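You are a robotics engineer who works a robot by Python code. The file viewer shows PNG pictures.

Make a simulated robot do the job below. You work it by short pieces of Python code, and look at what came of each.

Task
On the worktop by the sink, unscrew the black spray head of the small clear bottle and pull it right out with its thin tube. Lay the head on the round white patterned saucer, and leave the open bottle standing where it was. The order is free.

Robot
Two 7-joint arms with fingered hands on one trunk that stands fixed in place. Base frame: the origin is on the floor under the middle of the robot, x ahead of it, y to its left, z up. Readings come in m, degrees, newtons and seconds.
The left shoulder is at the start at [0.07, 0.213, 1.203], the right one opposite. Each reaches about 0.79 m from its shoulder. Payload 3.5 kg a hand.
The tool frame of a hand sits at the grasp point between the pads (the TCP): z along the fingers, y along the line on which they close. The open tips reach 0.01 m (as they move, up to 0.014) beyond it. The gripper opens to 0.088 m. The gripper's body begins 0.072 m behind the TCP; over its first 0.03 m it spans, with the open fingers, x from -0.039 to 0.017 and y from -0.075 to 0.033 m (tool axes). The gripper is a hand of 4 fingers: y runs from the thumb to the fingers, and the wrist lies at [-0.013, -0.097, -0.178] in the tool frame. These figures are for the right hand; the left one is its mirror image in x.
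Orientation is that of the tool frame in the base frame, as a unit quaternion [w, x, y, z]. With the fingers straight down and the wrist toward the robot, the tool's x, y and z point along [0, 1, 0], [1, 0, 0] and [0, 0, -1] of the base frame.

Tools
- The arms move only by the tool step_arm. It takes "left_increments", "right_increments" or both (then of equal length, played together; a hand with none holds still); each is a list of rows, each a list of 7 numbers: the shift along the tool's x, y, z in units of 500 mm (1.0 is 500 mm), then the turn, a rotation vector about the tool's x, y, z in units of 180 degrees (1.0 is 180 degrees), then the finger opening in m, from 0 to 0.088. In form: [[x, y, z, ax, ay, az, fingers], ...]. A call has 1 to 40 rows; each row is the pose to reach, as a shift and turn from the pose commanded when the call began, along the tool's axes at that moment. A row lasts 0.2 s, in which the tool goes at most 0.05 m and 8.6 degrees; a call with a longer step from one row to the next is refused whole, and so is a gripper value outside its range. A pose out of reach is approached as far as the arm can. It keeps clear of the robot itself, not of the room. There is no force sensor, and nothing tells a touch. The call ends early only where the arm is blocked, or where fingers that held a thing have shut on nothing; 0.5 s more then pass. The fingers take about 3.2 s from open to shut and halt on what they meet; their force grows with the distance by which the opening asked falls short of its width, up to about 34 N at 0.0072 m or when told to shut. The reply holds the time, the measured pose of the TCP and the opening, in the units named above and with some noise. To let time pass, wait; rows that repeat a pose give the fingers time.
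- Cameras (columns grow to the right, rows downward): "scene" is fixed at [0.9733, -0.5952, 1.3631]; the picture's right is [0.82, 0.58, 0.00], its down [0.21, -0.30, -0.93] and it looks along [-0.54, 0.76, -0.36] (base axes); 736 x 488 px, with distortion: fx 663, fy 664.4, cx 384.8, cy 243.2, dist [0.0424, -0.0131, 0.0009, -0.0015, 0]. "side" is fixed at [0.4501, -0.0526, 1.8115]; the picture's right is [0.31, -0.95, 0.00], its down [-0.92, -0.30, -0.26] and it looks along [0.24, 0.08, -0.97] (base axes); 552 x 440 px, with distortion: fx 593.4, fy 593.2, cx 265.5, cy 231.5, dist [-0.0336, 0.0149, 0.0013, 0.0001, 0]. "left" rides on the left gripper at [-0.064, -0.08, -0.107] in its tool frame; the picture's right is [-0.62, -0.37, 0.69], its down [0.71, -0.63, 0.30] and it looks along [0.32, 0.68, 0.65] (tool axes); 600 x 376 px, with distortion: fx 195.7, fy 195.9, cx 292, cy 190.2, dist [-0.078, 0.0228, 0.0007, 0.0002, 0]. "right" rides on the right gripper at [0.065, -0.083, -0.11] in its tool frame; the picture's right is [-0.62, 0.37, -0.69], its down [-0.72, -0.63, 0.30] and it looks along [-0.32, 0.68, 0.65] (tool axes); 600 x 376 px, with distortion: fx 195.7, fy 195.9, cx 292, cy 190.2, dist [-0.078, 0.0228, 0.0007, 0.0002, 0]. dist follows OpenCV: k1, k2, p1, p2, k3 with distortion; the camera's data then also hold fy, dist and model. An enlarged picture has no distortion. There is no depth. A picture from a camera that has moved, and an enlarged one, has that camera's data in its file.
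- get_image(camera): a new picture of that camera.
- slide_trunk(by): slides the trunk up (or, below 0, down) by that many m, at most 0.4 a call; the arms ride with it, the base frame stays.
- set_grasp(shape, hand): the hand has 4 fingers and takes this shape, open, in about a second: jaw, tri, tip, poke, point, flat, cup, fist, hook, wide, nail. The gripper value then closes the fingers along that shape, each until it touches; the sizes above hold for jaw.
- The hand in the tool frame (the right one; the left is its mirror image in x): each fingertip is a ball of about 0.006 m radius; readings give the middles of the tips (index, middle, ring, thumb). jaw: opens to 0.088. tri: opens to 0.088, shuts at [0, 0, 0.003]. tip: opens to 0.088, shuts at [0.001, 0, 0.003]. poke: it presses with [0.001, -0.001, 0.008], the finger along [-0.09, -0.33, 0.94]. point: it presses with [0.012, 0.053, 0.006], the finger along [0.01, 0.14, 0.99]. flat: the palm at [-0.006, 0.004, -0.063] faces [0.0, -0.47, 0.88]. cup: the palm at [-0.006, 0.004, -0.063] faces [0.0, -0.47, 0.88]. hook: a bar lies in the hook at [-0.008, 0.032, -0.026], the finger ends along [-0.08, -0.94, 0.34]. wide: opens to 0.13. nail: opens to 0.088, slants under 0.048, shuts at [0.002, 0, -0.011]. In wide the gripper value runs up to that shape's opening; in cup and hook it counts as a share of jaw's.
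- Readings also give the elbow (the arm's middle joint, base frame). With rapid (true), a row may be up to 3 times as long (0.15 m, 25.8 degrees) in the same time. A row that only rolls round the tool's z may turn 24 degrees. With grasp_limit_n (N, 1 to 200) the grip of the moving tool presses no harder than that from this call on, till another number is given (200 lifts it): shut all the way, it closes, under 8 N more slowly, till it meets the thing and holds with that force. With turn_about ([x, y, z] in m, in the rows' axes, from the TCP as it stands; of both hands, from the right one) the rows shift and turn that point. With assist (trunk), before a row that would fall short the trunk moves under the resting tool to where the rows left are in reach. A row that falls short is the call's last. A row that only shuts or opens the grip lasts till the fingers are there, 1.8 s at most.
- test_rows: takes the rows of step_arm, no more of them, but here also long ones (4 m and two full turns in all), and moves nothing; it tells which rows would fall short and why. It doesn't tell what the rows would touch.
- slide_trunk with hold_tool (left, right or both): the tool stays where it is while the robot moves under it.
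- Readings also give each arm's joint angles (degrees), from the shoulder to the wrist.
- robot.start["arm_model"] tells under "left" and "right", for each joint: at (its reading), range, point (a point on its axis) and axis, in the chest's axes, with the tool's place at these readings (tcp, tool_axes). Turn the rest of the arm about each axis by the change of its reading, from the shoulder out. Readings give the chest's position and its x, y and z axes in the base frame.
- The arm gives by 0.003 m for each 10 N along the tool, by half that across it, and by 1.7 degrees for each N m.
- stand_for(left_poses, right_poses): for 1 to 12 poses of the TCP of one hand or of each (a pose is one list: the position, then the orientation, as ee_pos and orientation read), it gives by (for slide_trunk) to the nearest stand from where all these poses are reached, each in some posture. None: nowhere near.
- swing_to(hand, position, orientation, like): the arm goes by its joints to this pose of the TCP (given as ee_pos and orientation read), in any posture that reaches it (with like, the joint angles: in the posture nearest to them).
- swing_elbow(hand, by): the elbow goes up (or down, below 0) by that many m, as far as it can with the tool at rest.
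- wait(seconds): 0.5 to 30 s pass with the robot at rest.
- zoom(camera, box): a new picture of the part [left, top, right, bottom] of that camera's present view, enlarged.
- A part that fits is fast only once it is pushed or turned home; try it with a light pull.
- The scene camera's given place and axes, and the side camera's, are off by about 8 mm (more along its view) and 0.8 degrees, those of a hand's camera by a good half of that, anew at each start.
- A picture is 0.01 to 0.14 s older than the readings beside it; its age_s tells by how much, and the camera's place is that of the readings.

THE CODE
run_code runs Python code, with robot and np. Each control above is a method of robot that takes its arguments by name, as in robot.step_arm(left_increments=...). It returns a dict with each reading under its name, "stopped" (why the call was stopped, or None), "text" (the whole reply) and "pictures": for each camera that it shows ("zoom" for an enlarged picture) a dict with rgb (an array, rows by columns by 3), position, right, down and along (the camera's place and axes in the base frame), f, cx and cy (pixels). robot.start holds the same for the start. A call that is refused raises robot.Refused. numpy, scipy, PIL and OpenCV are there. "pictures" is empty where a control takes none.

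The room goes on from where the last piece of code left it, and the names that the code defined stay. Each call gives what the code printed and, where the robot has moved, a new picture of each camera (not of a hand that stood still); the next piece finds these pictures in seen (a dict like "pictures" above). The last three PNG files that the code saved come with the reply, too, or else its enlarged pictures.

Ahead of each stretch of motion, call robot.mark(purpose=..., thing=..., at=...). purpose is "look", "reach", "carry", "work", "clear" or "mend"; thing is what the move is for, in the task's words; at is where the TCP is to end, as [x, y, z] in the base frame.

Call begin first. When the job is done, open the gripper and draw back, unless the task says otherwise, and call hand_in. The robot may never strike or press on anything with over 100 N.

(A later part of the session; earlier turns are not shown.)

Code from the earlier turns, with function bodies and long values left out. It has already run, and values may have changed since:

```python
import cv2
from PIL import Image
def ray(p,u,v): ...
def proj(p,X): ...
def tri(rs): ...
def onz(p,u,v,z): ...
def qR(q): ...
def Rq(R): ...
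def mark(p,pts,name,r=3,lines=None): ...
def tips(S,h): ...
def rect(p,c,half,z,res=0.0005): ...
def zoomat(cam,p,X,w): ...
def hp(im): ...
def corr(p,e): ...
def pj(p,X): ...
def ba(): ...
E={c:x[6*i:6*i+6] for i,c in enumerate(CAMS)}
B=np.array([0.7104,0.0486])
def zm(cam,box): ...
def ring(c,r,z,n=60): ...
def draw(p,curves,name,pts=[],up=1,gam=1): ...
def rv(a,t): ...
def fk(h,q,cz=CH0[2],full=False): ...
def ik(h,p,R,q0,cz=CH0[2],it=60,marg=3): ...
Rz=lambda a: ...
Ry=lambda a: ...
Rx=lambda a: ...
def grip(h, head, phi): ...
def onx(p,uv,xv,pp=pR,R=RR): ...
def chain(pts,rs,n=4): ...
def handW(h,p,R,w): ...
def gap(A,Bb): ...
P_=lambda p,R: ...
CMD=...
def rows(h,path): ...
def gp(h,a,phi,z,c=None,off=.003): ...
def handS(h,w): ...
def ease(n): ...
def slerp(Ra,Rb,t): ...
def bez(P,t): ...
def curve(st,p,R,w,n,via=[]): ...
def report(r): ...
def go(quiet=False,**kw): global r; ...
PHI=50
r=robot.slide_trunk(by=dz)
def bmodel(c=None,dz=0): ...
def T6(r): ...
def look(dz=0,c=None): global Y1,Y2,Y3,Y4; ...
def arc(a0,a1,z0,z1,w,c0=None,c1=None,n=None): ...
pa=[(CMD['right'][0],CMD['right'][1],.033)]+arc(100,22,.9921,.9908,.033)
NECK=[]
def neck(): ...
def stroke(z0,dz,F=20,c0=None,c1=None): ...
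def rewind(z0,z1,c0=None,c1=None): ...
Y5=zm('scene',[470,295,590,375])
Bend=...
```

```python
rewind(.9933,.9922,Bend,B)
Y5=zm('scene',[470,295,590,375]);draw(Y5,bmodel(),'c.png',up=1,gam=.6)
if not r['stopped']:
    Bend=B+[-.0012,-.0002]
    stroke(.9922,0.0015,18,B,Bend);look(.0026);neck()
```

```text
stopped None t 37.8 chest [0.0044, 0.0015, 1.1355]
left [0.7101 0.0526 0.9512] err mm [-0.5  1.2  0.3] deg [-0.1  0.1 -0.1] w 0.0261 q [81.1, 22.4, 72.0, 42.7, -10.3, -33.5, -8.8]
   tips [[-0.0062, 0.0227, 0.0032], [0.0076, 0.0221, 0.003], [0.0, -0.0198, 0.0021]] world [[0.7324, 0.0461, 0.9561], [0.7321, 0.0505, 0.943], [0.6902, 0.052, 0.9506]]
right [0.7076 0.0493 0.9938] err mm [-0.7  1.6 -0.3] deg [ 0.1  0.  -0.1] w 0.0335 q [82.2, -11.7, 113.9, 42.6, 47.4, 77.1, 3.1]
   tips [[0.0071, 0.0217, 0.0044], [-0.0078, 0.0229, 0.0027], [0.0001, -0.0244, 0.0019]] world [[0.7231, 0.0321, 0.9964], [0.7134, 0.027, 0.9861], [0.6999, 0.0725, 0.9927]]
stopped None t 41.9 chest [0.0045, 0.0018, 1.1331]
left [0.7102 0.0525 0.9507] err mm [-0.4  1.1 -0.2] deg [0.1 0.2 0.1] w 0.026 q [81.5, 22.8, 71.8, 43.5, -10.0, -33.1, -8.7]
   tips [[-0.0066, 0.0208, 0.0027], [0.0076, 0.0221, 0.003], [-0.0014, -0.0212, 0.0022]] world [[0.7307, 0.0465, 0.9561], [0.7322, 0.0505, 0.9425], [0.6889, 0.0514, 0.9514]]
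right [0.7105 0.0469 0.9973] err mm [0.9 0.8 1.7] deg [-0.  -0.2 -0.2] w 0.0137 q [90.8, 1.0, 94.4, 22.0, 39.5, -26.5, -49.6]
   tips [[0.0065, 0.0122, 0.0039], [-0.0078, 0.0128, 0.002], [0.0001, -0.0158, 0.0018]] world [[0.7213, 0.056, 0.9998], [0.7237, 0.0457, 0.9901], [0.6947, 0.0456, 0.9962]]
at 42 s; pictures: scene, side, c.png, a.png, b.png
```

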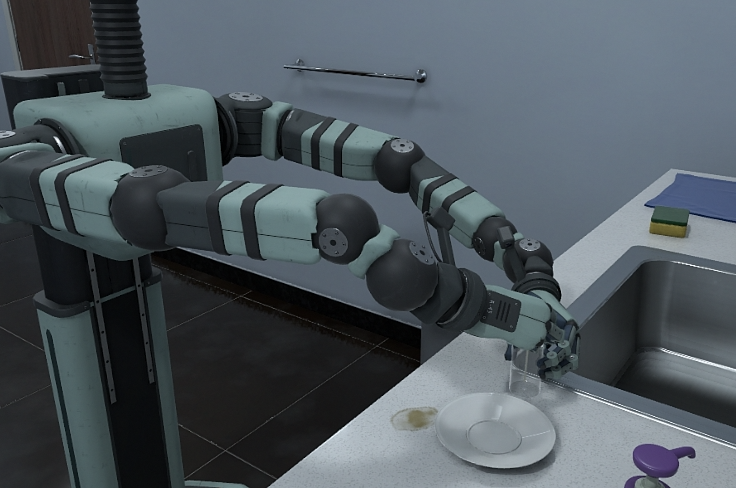

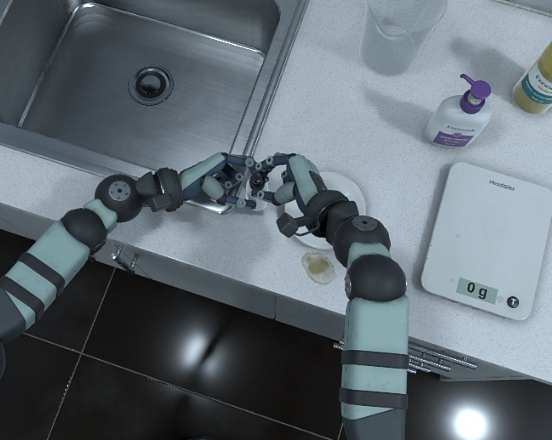

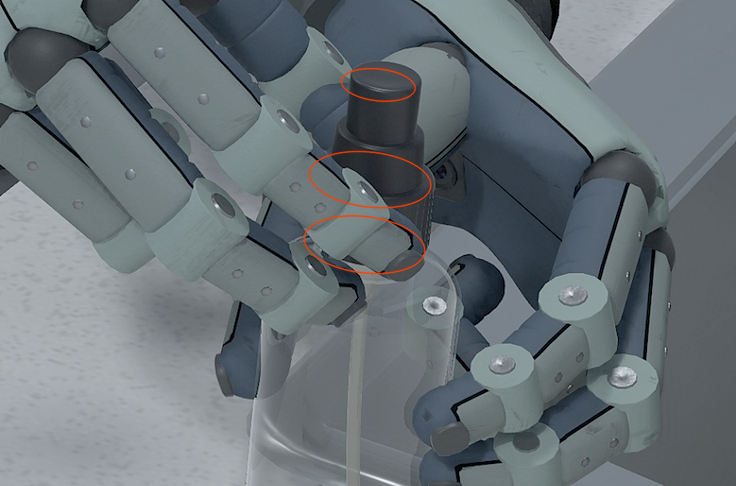

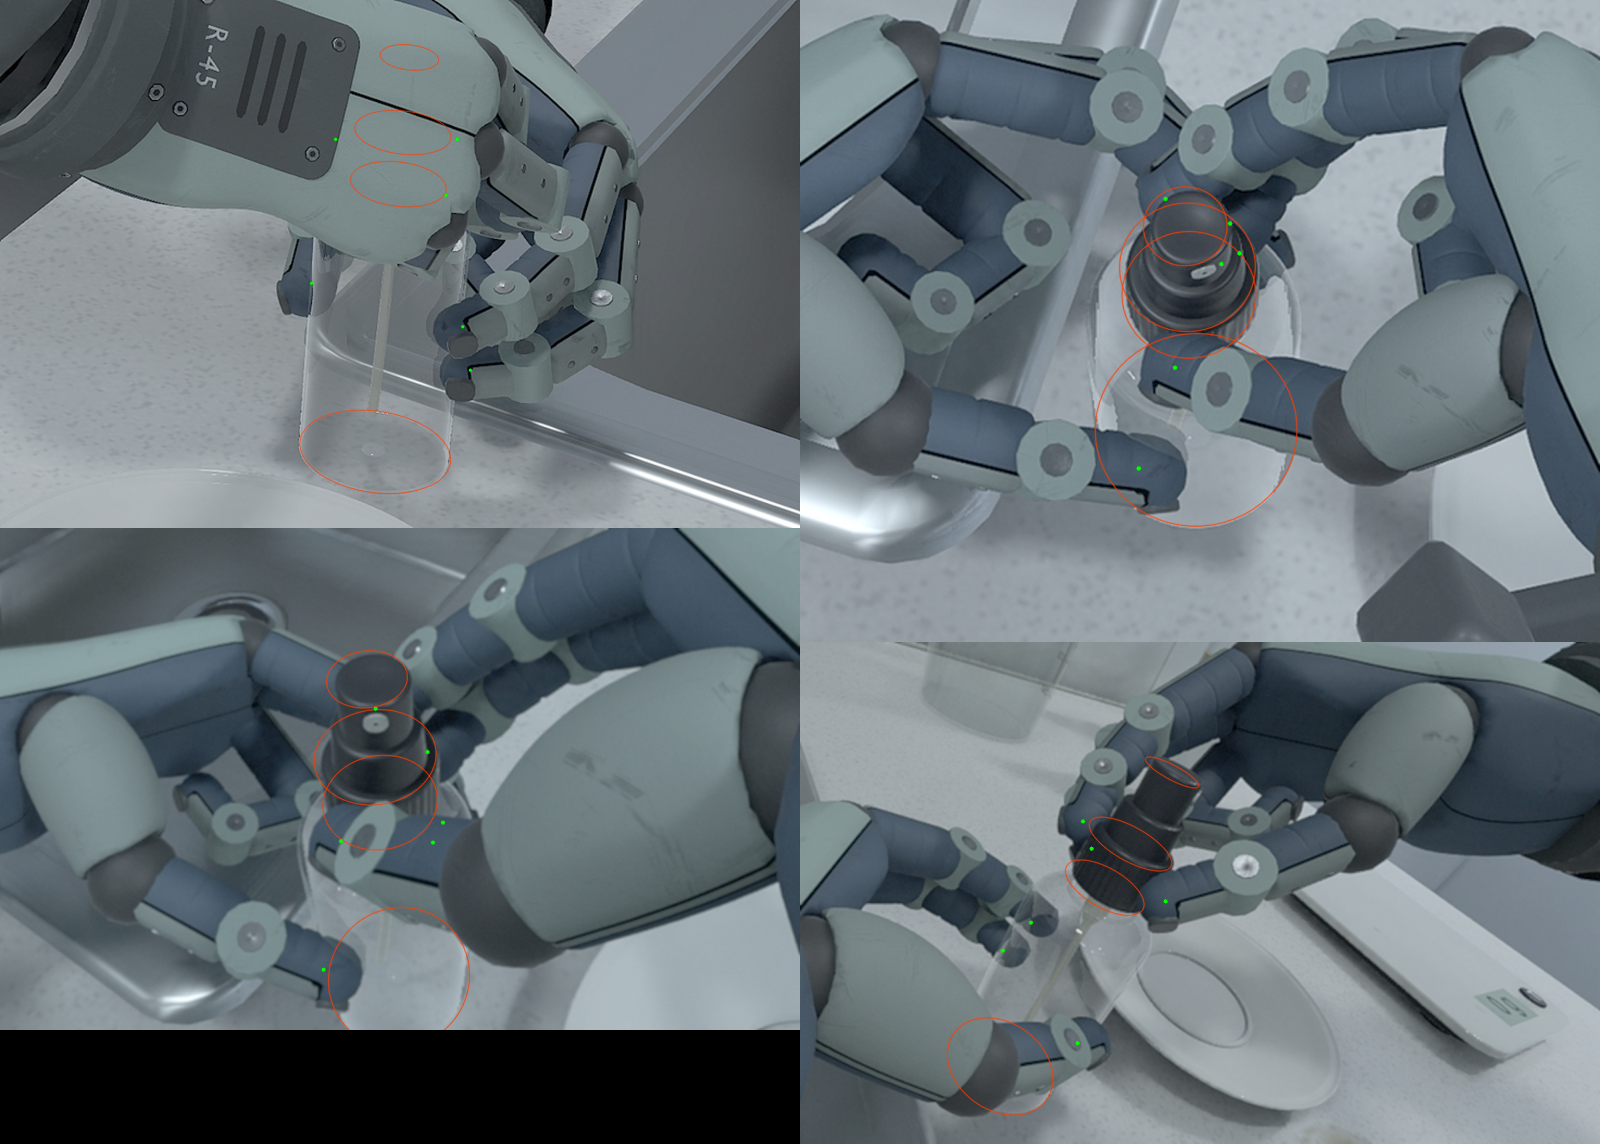

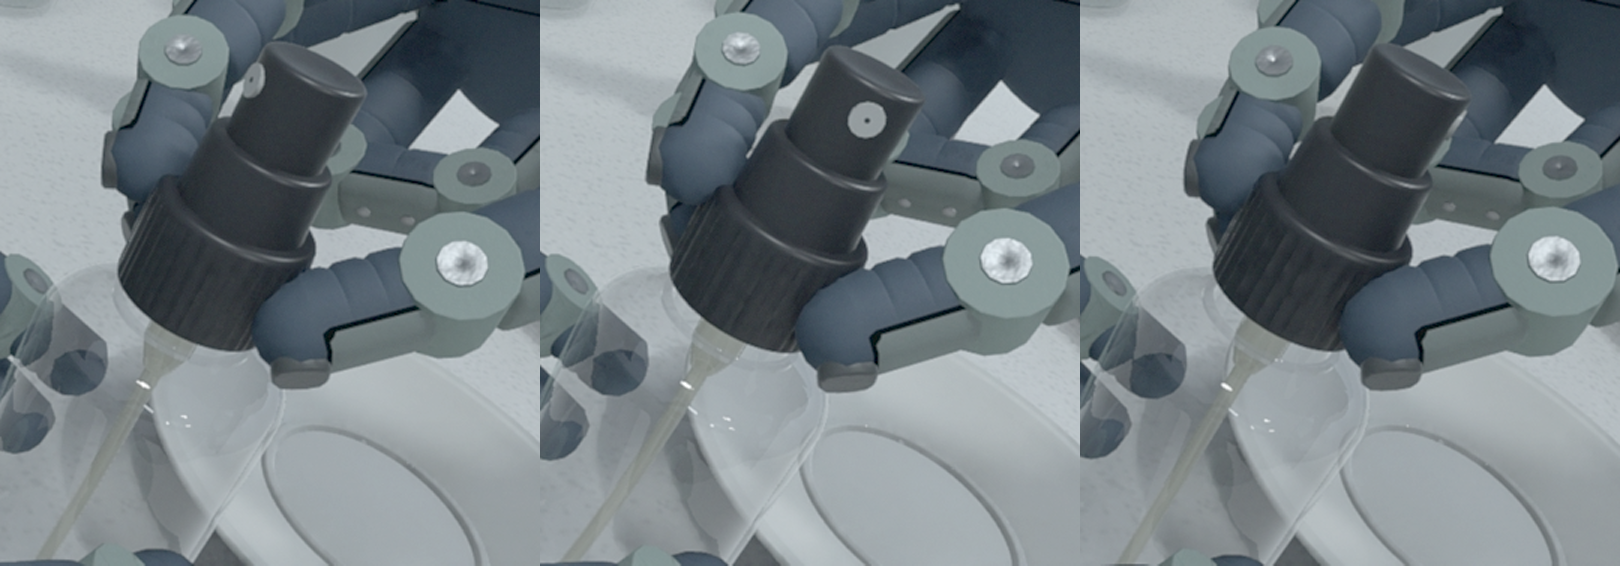

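```python
def stroke(z0,dz,F=20,c0=None,c1=None,pull=0.):
    robot.mark(purpose='work',thing='black spray head',at=[float(a) for a in gp('right',100,PHI,z0+dz+pull)[0]])
    pa=arc(22,100,z0,z0+dz,0.0,c0,c1);n=len(pa)
    pa=[(p+[0,0,pull*max(0,(i-(n-4))/3)],R,w) for i,(p,R,w) in enumerate(pa)]
    go(right=[(CMD['right'][0],CMD['right'][1],0.0)]+pa,grasp_limit_n=F)
rewind(.9937,.9928,Bend,B)
Y5=zm('scene',[470,295,590,375]);draw(Y5,bmodel(),'c.png',up=1,gam=.6)
if not r['stopped']:
    stroke(.9928,0.0005,18,B,Bend,pull=.002);look(.0033);neck()
```

```text
stopped None t 46.0 chest [0.0043, 0.0022, 1.1333]
left [0.7103 0.0529 0.9506] err mm [-0.3  1.5 -0.3] deg [-0.   0.2 -0. ] w 0.026 q [81.4, 22.6, 71.9, 43.2, -10.1, -33.3, -8.7]
   tips [[-0.0066, 0.0208, 0.0027], [0.0076, 0.0221, 0.003], [0.0006, -0.022, 0.0013]] world [[0.7307, 0.0468, 0.956], [0.7323, 0.0508, 0.9424], [0.6883, 0.0534, 0.9497]]
right [0.7083 0.049  0.9945] err mm [ 0.   1.3 -0.2] deg [-0.1  0.1 -0.3] w 0.0319 q [80.4, -10.8, 116.2, 45.2, 42.2, 80.0, -3.3]
   tips [[0.0078, 0.0224, 0.0048], [-0.0082, 0.0234, 0.0039], [0.0, -0.0233, 0.0034]] world [[0.7247, 0.0314, 0.9974], [0.7148, 0.0264, 0.9857], [0.7021, 0.0716, 0.9923]]
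stopped None t 50.1 chest [0.0048, 0.0017, 1.1332]
left [0.7106 0.0519 0.951 ] err mm [0.  0.5 0.1] deg [-0.1  0.2  0.1] w 0.026 q [81.5, 22.7, 71.9, 43.3, -10.1, -33.2, -8.7]
   tips [[-0.0066, 0.0208, 0.0027], [0.0076, 0.0221, 0.003], [-0.0006, -0.0215, 0.0025]] world [[0.7311, 0.0459, 0.9564], [0.7326, 0.0499, 0.9428], [0.689, 0.0508, 0.9509]]
right [0.7116 0.0473 0.9967] err mm [ 2.   1.2 -0.5] deg [-0.3 -0.3  0.1] w 0.0141 q [91.3, -1.6, 94.3, 16.8, 40.8, -28.7, -51.6]
   tips [[0.0076, 0.013, 0.0033], [-0.0082, 0.0143, 0.0033], [0.001, -0.0155, 0.0023]] world [[0.7231, 0.0569, 1.0004], [0.7262, 0.0471, 0.9884], [0.6959, 0.0469, 0.9959]]
at 50 s; pictures: scene, side, c.png, a.png, b.png
```

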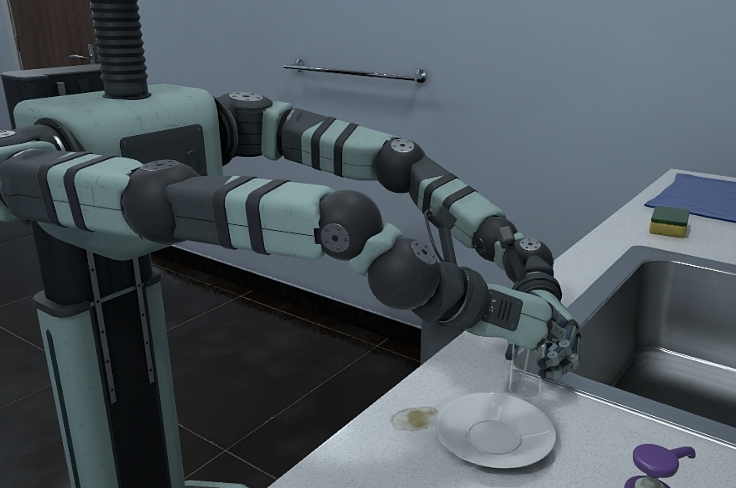

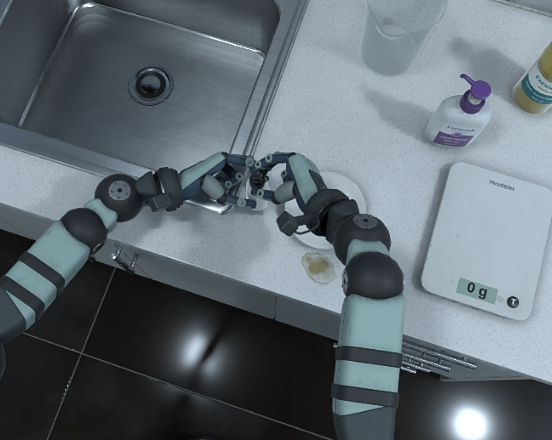

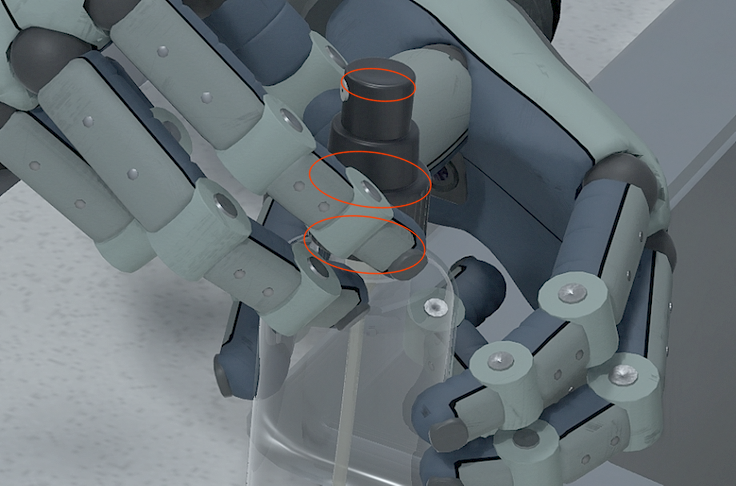

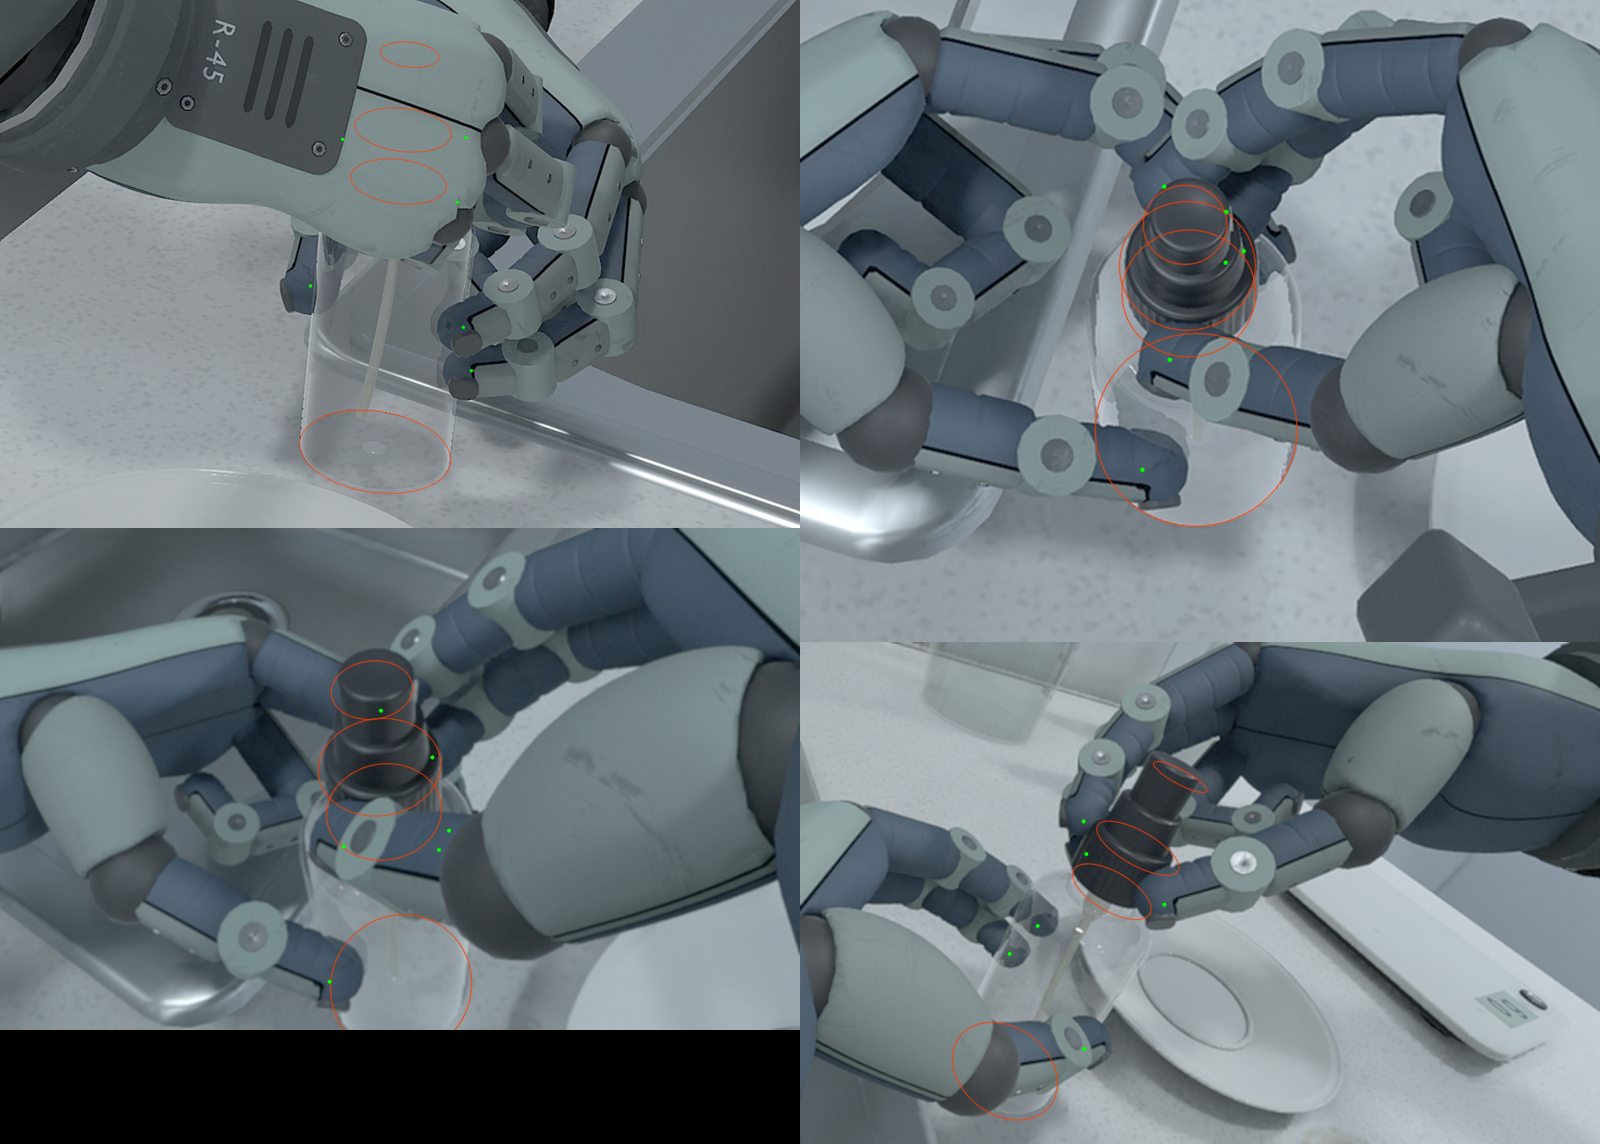

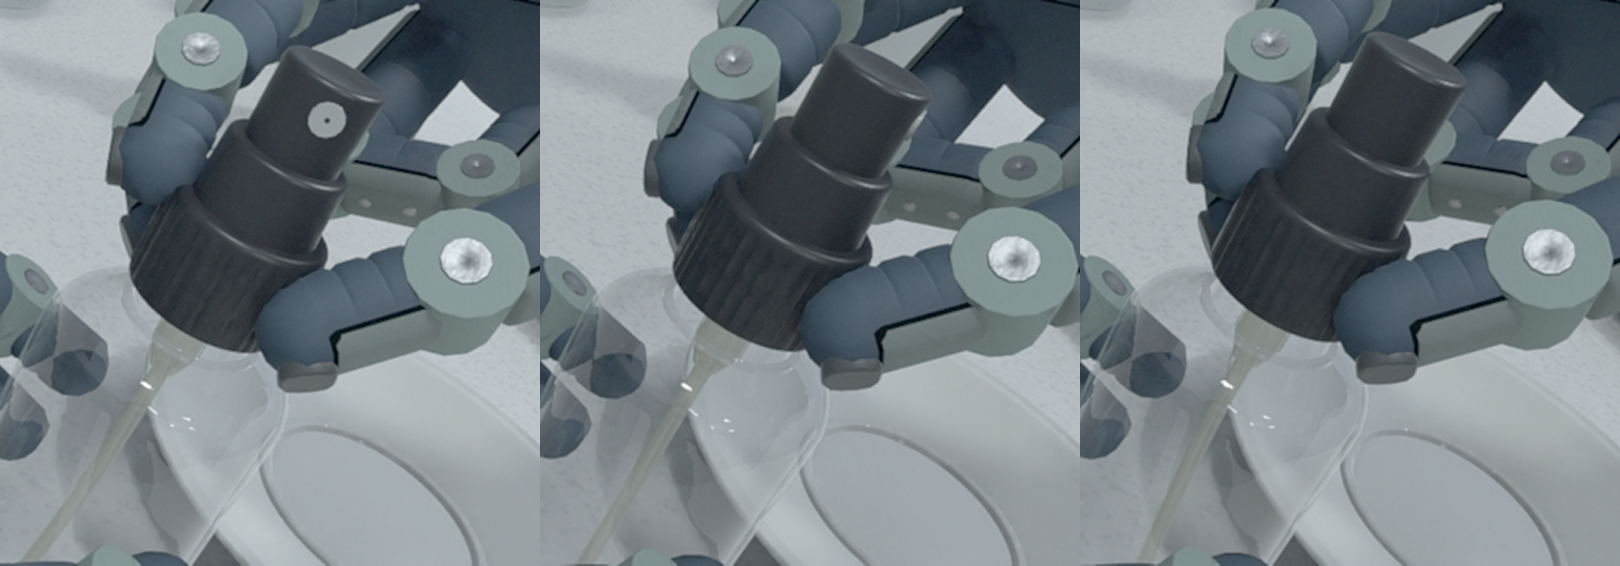

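```python
def rewind(z0,z1,c0=None,c1=None):
    robot.mark(purpose='work',thing='black spray head',at=[float(a) for a in gp('right',22,PHI,z1)[0]])
    go(right=[(CMD['right'][0],CMD['right'][1],.033)]+arc(100,22,z0,z1,.033,c0,c1))
rewind(.9953,.9935,Bend,B)
Y5=zm('scene',[470,295,590,375]);draw(Y5,bmodel(),'c.png',up=1,gam=.6)
t=robot.test_rows(right_increments=rows('right',arc(22,100,.9935,.996,0.0,B,Bend)));print(t['text'])
if not r['stopped'] and 'every row' in t['text']:
    stroke(.9935,0.0005,18,B,Bend,pull=.0022);look(.004);neck()
```

```text
stopped None t 54.5 chest [0.0057, 0.0014, 1.1333]
left [0.71   0.0515 0.9509] err mm [-0.6  0.1 -0. ] deg [-0.   0.2 -0. ] w 0.0257 q [81.4, 22.6, 71.9, 43.1, -10.1, -33.3, -8.7]
   tips [[-0.0061, 0.0218, 0.0031], [0.0072, 0.0222, 0.0028], [-0.0004, -0.0203, 0.0017]] world [[0.7314, 0.0451, 0.9557], [0.7321, 0.0495, 0.9431], [0.6896, 0.0512, 0.9508]]
right [0.7082 0.047  0.9954] err mm [-0.1 -0.7 -0. ] deg [-0.1 -0.3 -0.1] w 0.0317 q [78.6, -9.6, 117.1, 48.4, 37.2, 81.9, -8.3]
   tips [[0.0079, 0.0215, 0.0046], [-0.0075, 0.0223, 0.0029], [0.001, -0.0232, 0.0033]] world [[0.7242, 0.0303, 0.9986], [0.7142, 0.0253, 0.9879], [0.7025, 0.0697, 0.994]]
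every row is in reach
right fingertips at the last pose, as now bent (base frame): [[0.73, 0.059, 1.002], [0.732, 0.048, 0.99], [0.712, -0.003, 1.012], [0.686, 0.046, 0.997]]
stopped None t 58.8 chest [0.0043, 0.0002, 1.1354]
left [0.7101 0.0511 0.951 ] err mm [-0.5 -0.3  0.1] deg [-0.   0.2 -0. ] w 0.0258 q [81.3, 22.6, 71.9, 43.0, -10.1, -33.4, -8.7]
   tips [[-0.0061, 0.0218, 0.0031], [0.0072, 0.0222, 0.0028], [-0.0004, -0.0203, 0.0017]] world [[0.7315, 0.0447, 0.9558], [0.7322, 0.0491, 0.9432], [0.6897, 0.0508, 0.9509]]
right [0.7123 0.0471 0.9973] err mm [ 2.7  1.  -0.8] deg [ 0.  -0.   0.1] w 0.0108 q [91.3, -2.1, 94.5, 15.7, 40.9, -29.3, -52.1]
   tips [[0.0088, 0.0118, 0.0041], [-0.0074, 0.0134, 0.0034], [-0.0005, -0.016, 0.0026]] world [[0.7224, 0.0578, 1.0014], [0.7259, 0.0473, 0.9895], [0.6963, 0.0459, 0.9952]]
at 59 s; pictures: scene, right, side, c.png, a.png, b.png
```

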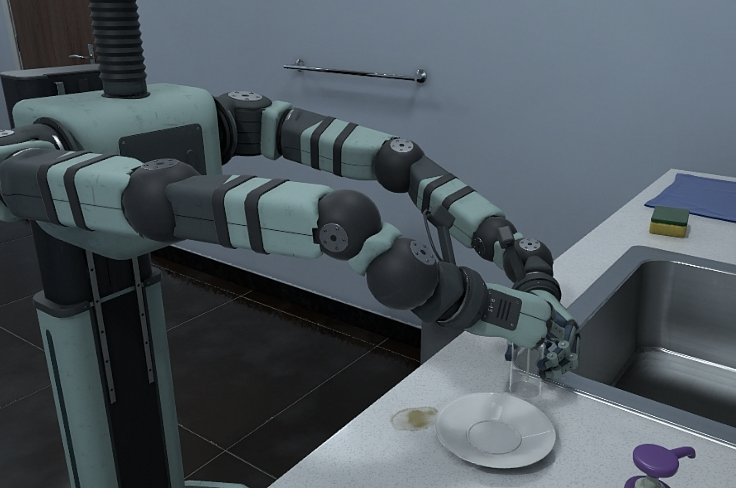

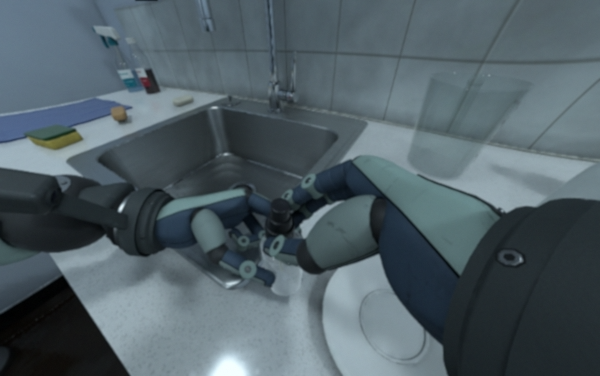

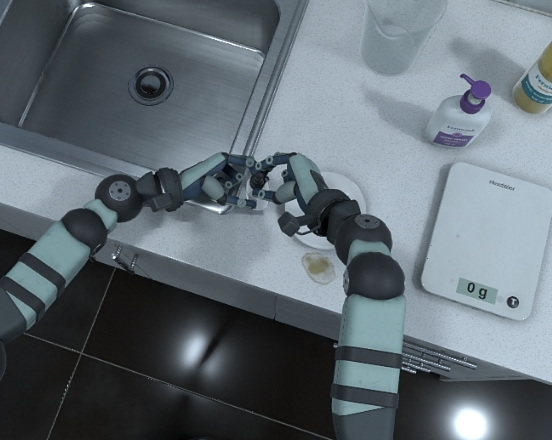

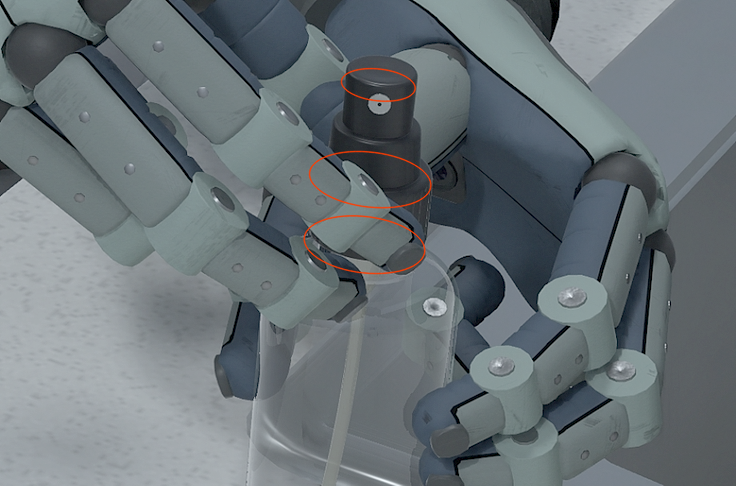

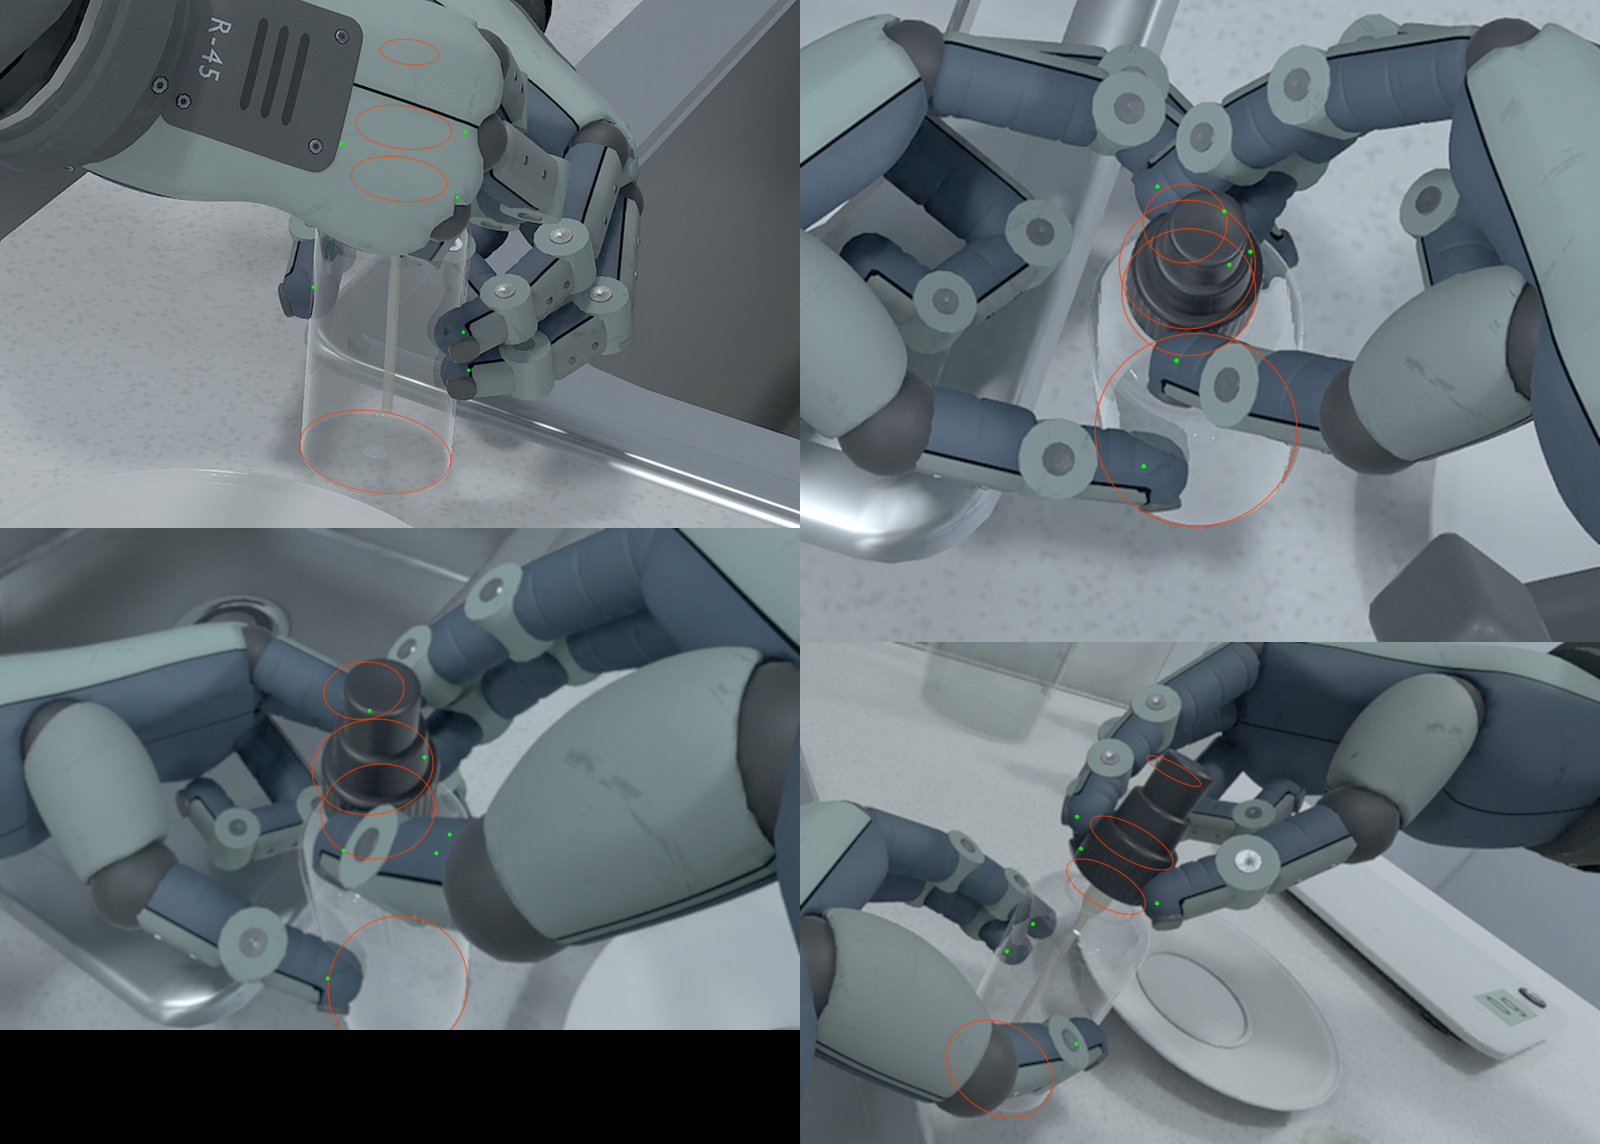

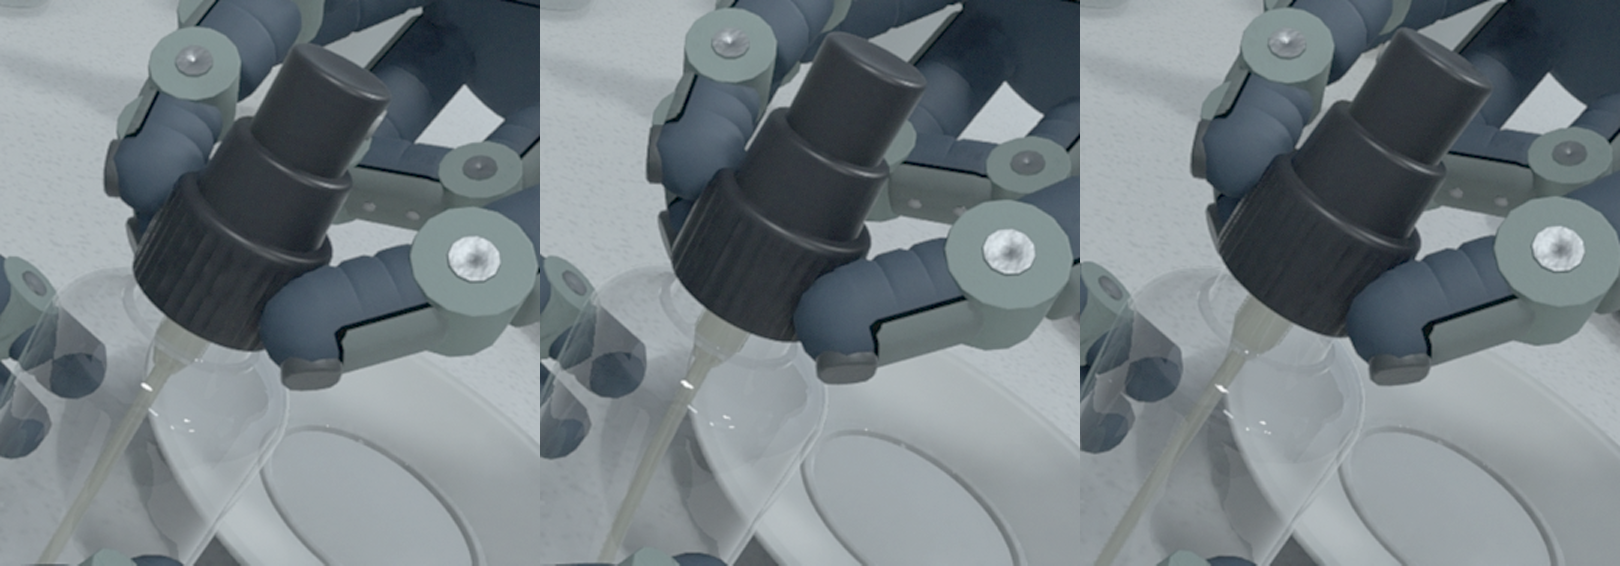

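```python
def views(X,ws=(150,92,150,200)):
    out={}
    for cam,w in zip(('scene','side','right','left'),ws):
        p=corr(robot.get_image(camera=cam)['pictures'][cam],E[cam])
        z=zoomat(cam,p,X,w)
        if z is not None: out[cam]=corr(z,E[cam])
    return out
def hmodel(c,a):
    a=np.array(a)/np.linalg.norm(a);u=np.cross(a,[.3,.5,.1]);u/=np.linalg.norm(u);v=np.cross(a,u);t=np.linspace(0,2*np.pi,40)[:,None]
    return [c+a*h+rr*(np.cos(t)*u+np.sin(t)*v) for h,rr in((.027,.0066),(.007,.0113),(-.007,.0113))]+[np.array([c-.02*a,c-.0745*a])]
def sheet(V,curves,name='a.png',pts=[]):
    ims=[]
    for cam in('scene','side','right','left'):
        im=np.zeros((640,800,3),'u1')
        if cam in V:
            Y=V[cam];d=draw(Y,curves,None,pts,up=800/Y['rgb'].shape[1],gam=.6)[:640,:800];im[:d.shape[0],:d.shape[1]]=d
        ims.append(im)
    Image.fromarray(np.vstack([np.hstack(ims[:2]),np.hstack(ims[2:])[:510]])).save(name)
def sray(V,u,v):
    cam=[['scene','side'],['right','left']][int(v>=640)][int(u>=800)];Y=V[cam];k=800/Y['rgb'].shape[1]
    return ray(Y,(u%800+.5)/k-.5,(v%640+.5)/k-.5)
V=views(np.r_[B,.985],(150,92,200,260))
sheet(V,hmodel(np.array([.7098,.048,.9975]),[-.01,-.10,1]))
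```

```text
at 59 s; pictures: a.png
```

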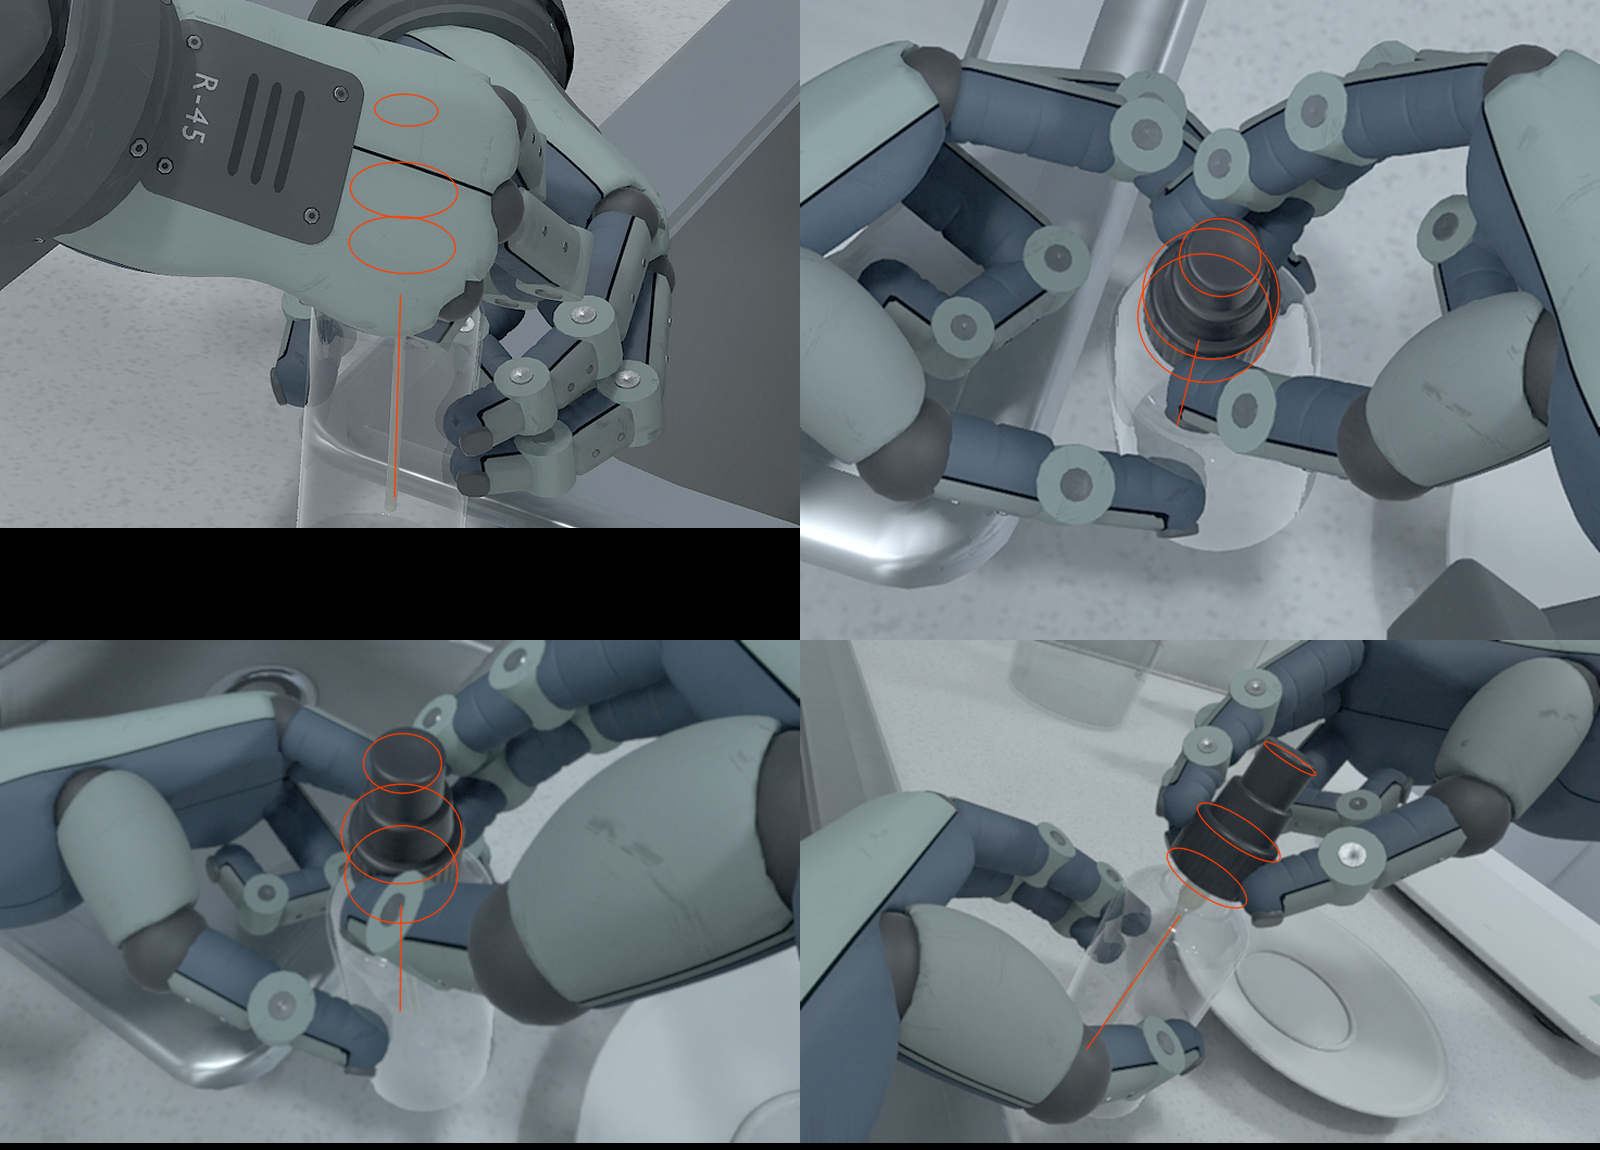

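```python
robot.mark(purpose='work',thing='black spray head with its thin tube',at=[float(a) for a in gp('right',96,55,1.095)[0]])
pa=[]
for t_ in ease(7):
    pa.append(gp('right',100-3*max(0,(t_-.3)/.7),50+5*t_,.9962+.03*t_,Bend+[0,.0003*t_])+(0.0,))
t=robot.test_rows(right_increments=rows('right',pa));print(t['text'])
if 'every row' in t['text']:
    go(right=pa,grasp_limit_n=10)
    V=views(np.r_[B,1.0],(180,92,200,280))
    sheet(V,hmodel(np.array([.7098,.048,1.0275]),[0,0,1]))
```

```text
every row is in reach
right fingertips at the last pose, as now bent (base frame): [[0.72, 0.056, 1.033], [0.722, 0.047, 1.021], [0.713, -0.01, 1.043], [0.693, 0.047, 1.026]]
stopped None t 61.4 chest [0.0044, 0.0004, 1.1351]
left [0.7101 0.0512 0.951 ] err mm [-0.5 -0.2  0.1] deg [ 0. -0. -0.] w 0.0268 q [81.3, 22.7, 71.9, 43.2, -10.2, -33.3, -8.8]
   tips [[-0.0076, 0.022, 0.0026], [0.0083, 0.0222, 0.0029], [-0.0005, -0.0208, 0.0017]] world [[0.7317, 0.0449, 0.9574], [0.7322, 0.0495, 0.9422], [0.6892, 0.0509, 0.9509]]
right [0.7086 0.048  1.0282] err mm [-0.9  1.7  0.3] deg [ 0.  -0.3  0.2] w 0.0117 q [89.1, 6.6, 107.5, 32.4, 43.4, -16.3, -50.2]
   tips [[0.0079, 0.0126, 0.0051], [-0.008, 0.012, 0.0031], [-0.0001, -0.0175, 0.0036]] world [[0.72, 0.0582, 1.0318], [0.7208, 0.0475, 1.0199], [0.6909, 0.0487, 1.026]]
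at 61 s; pictures: scene, right, side, a.png
```

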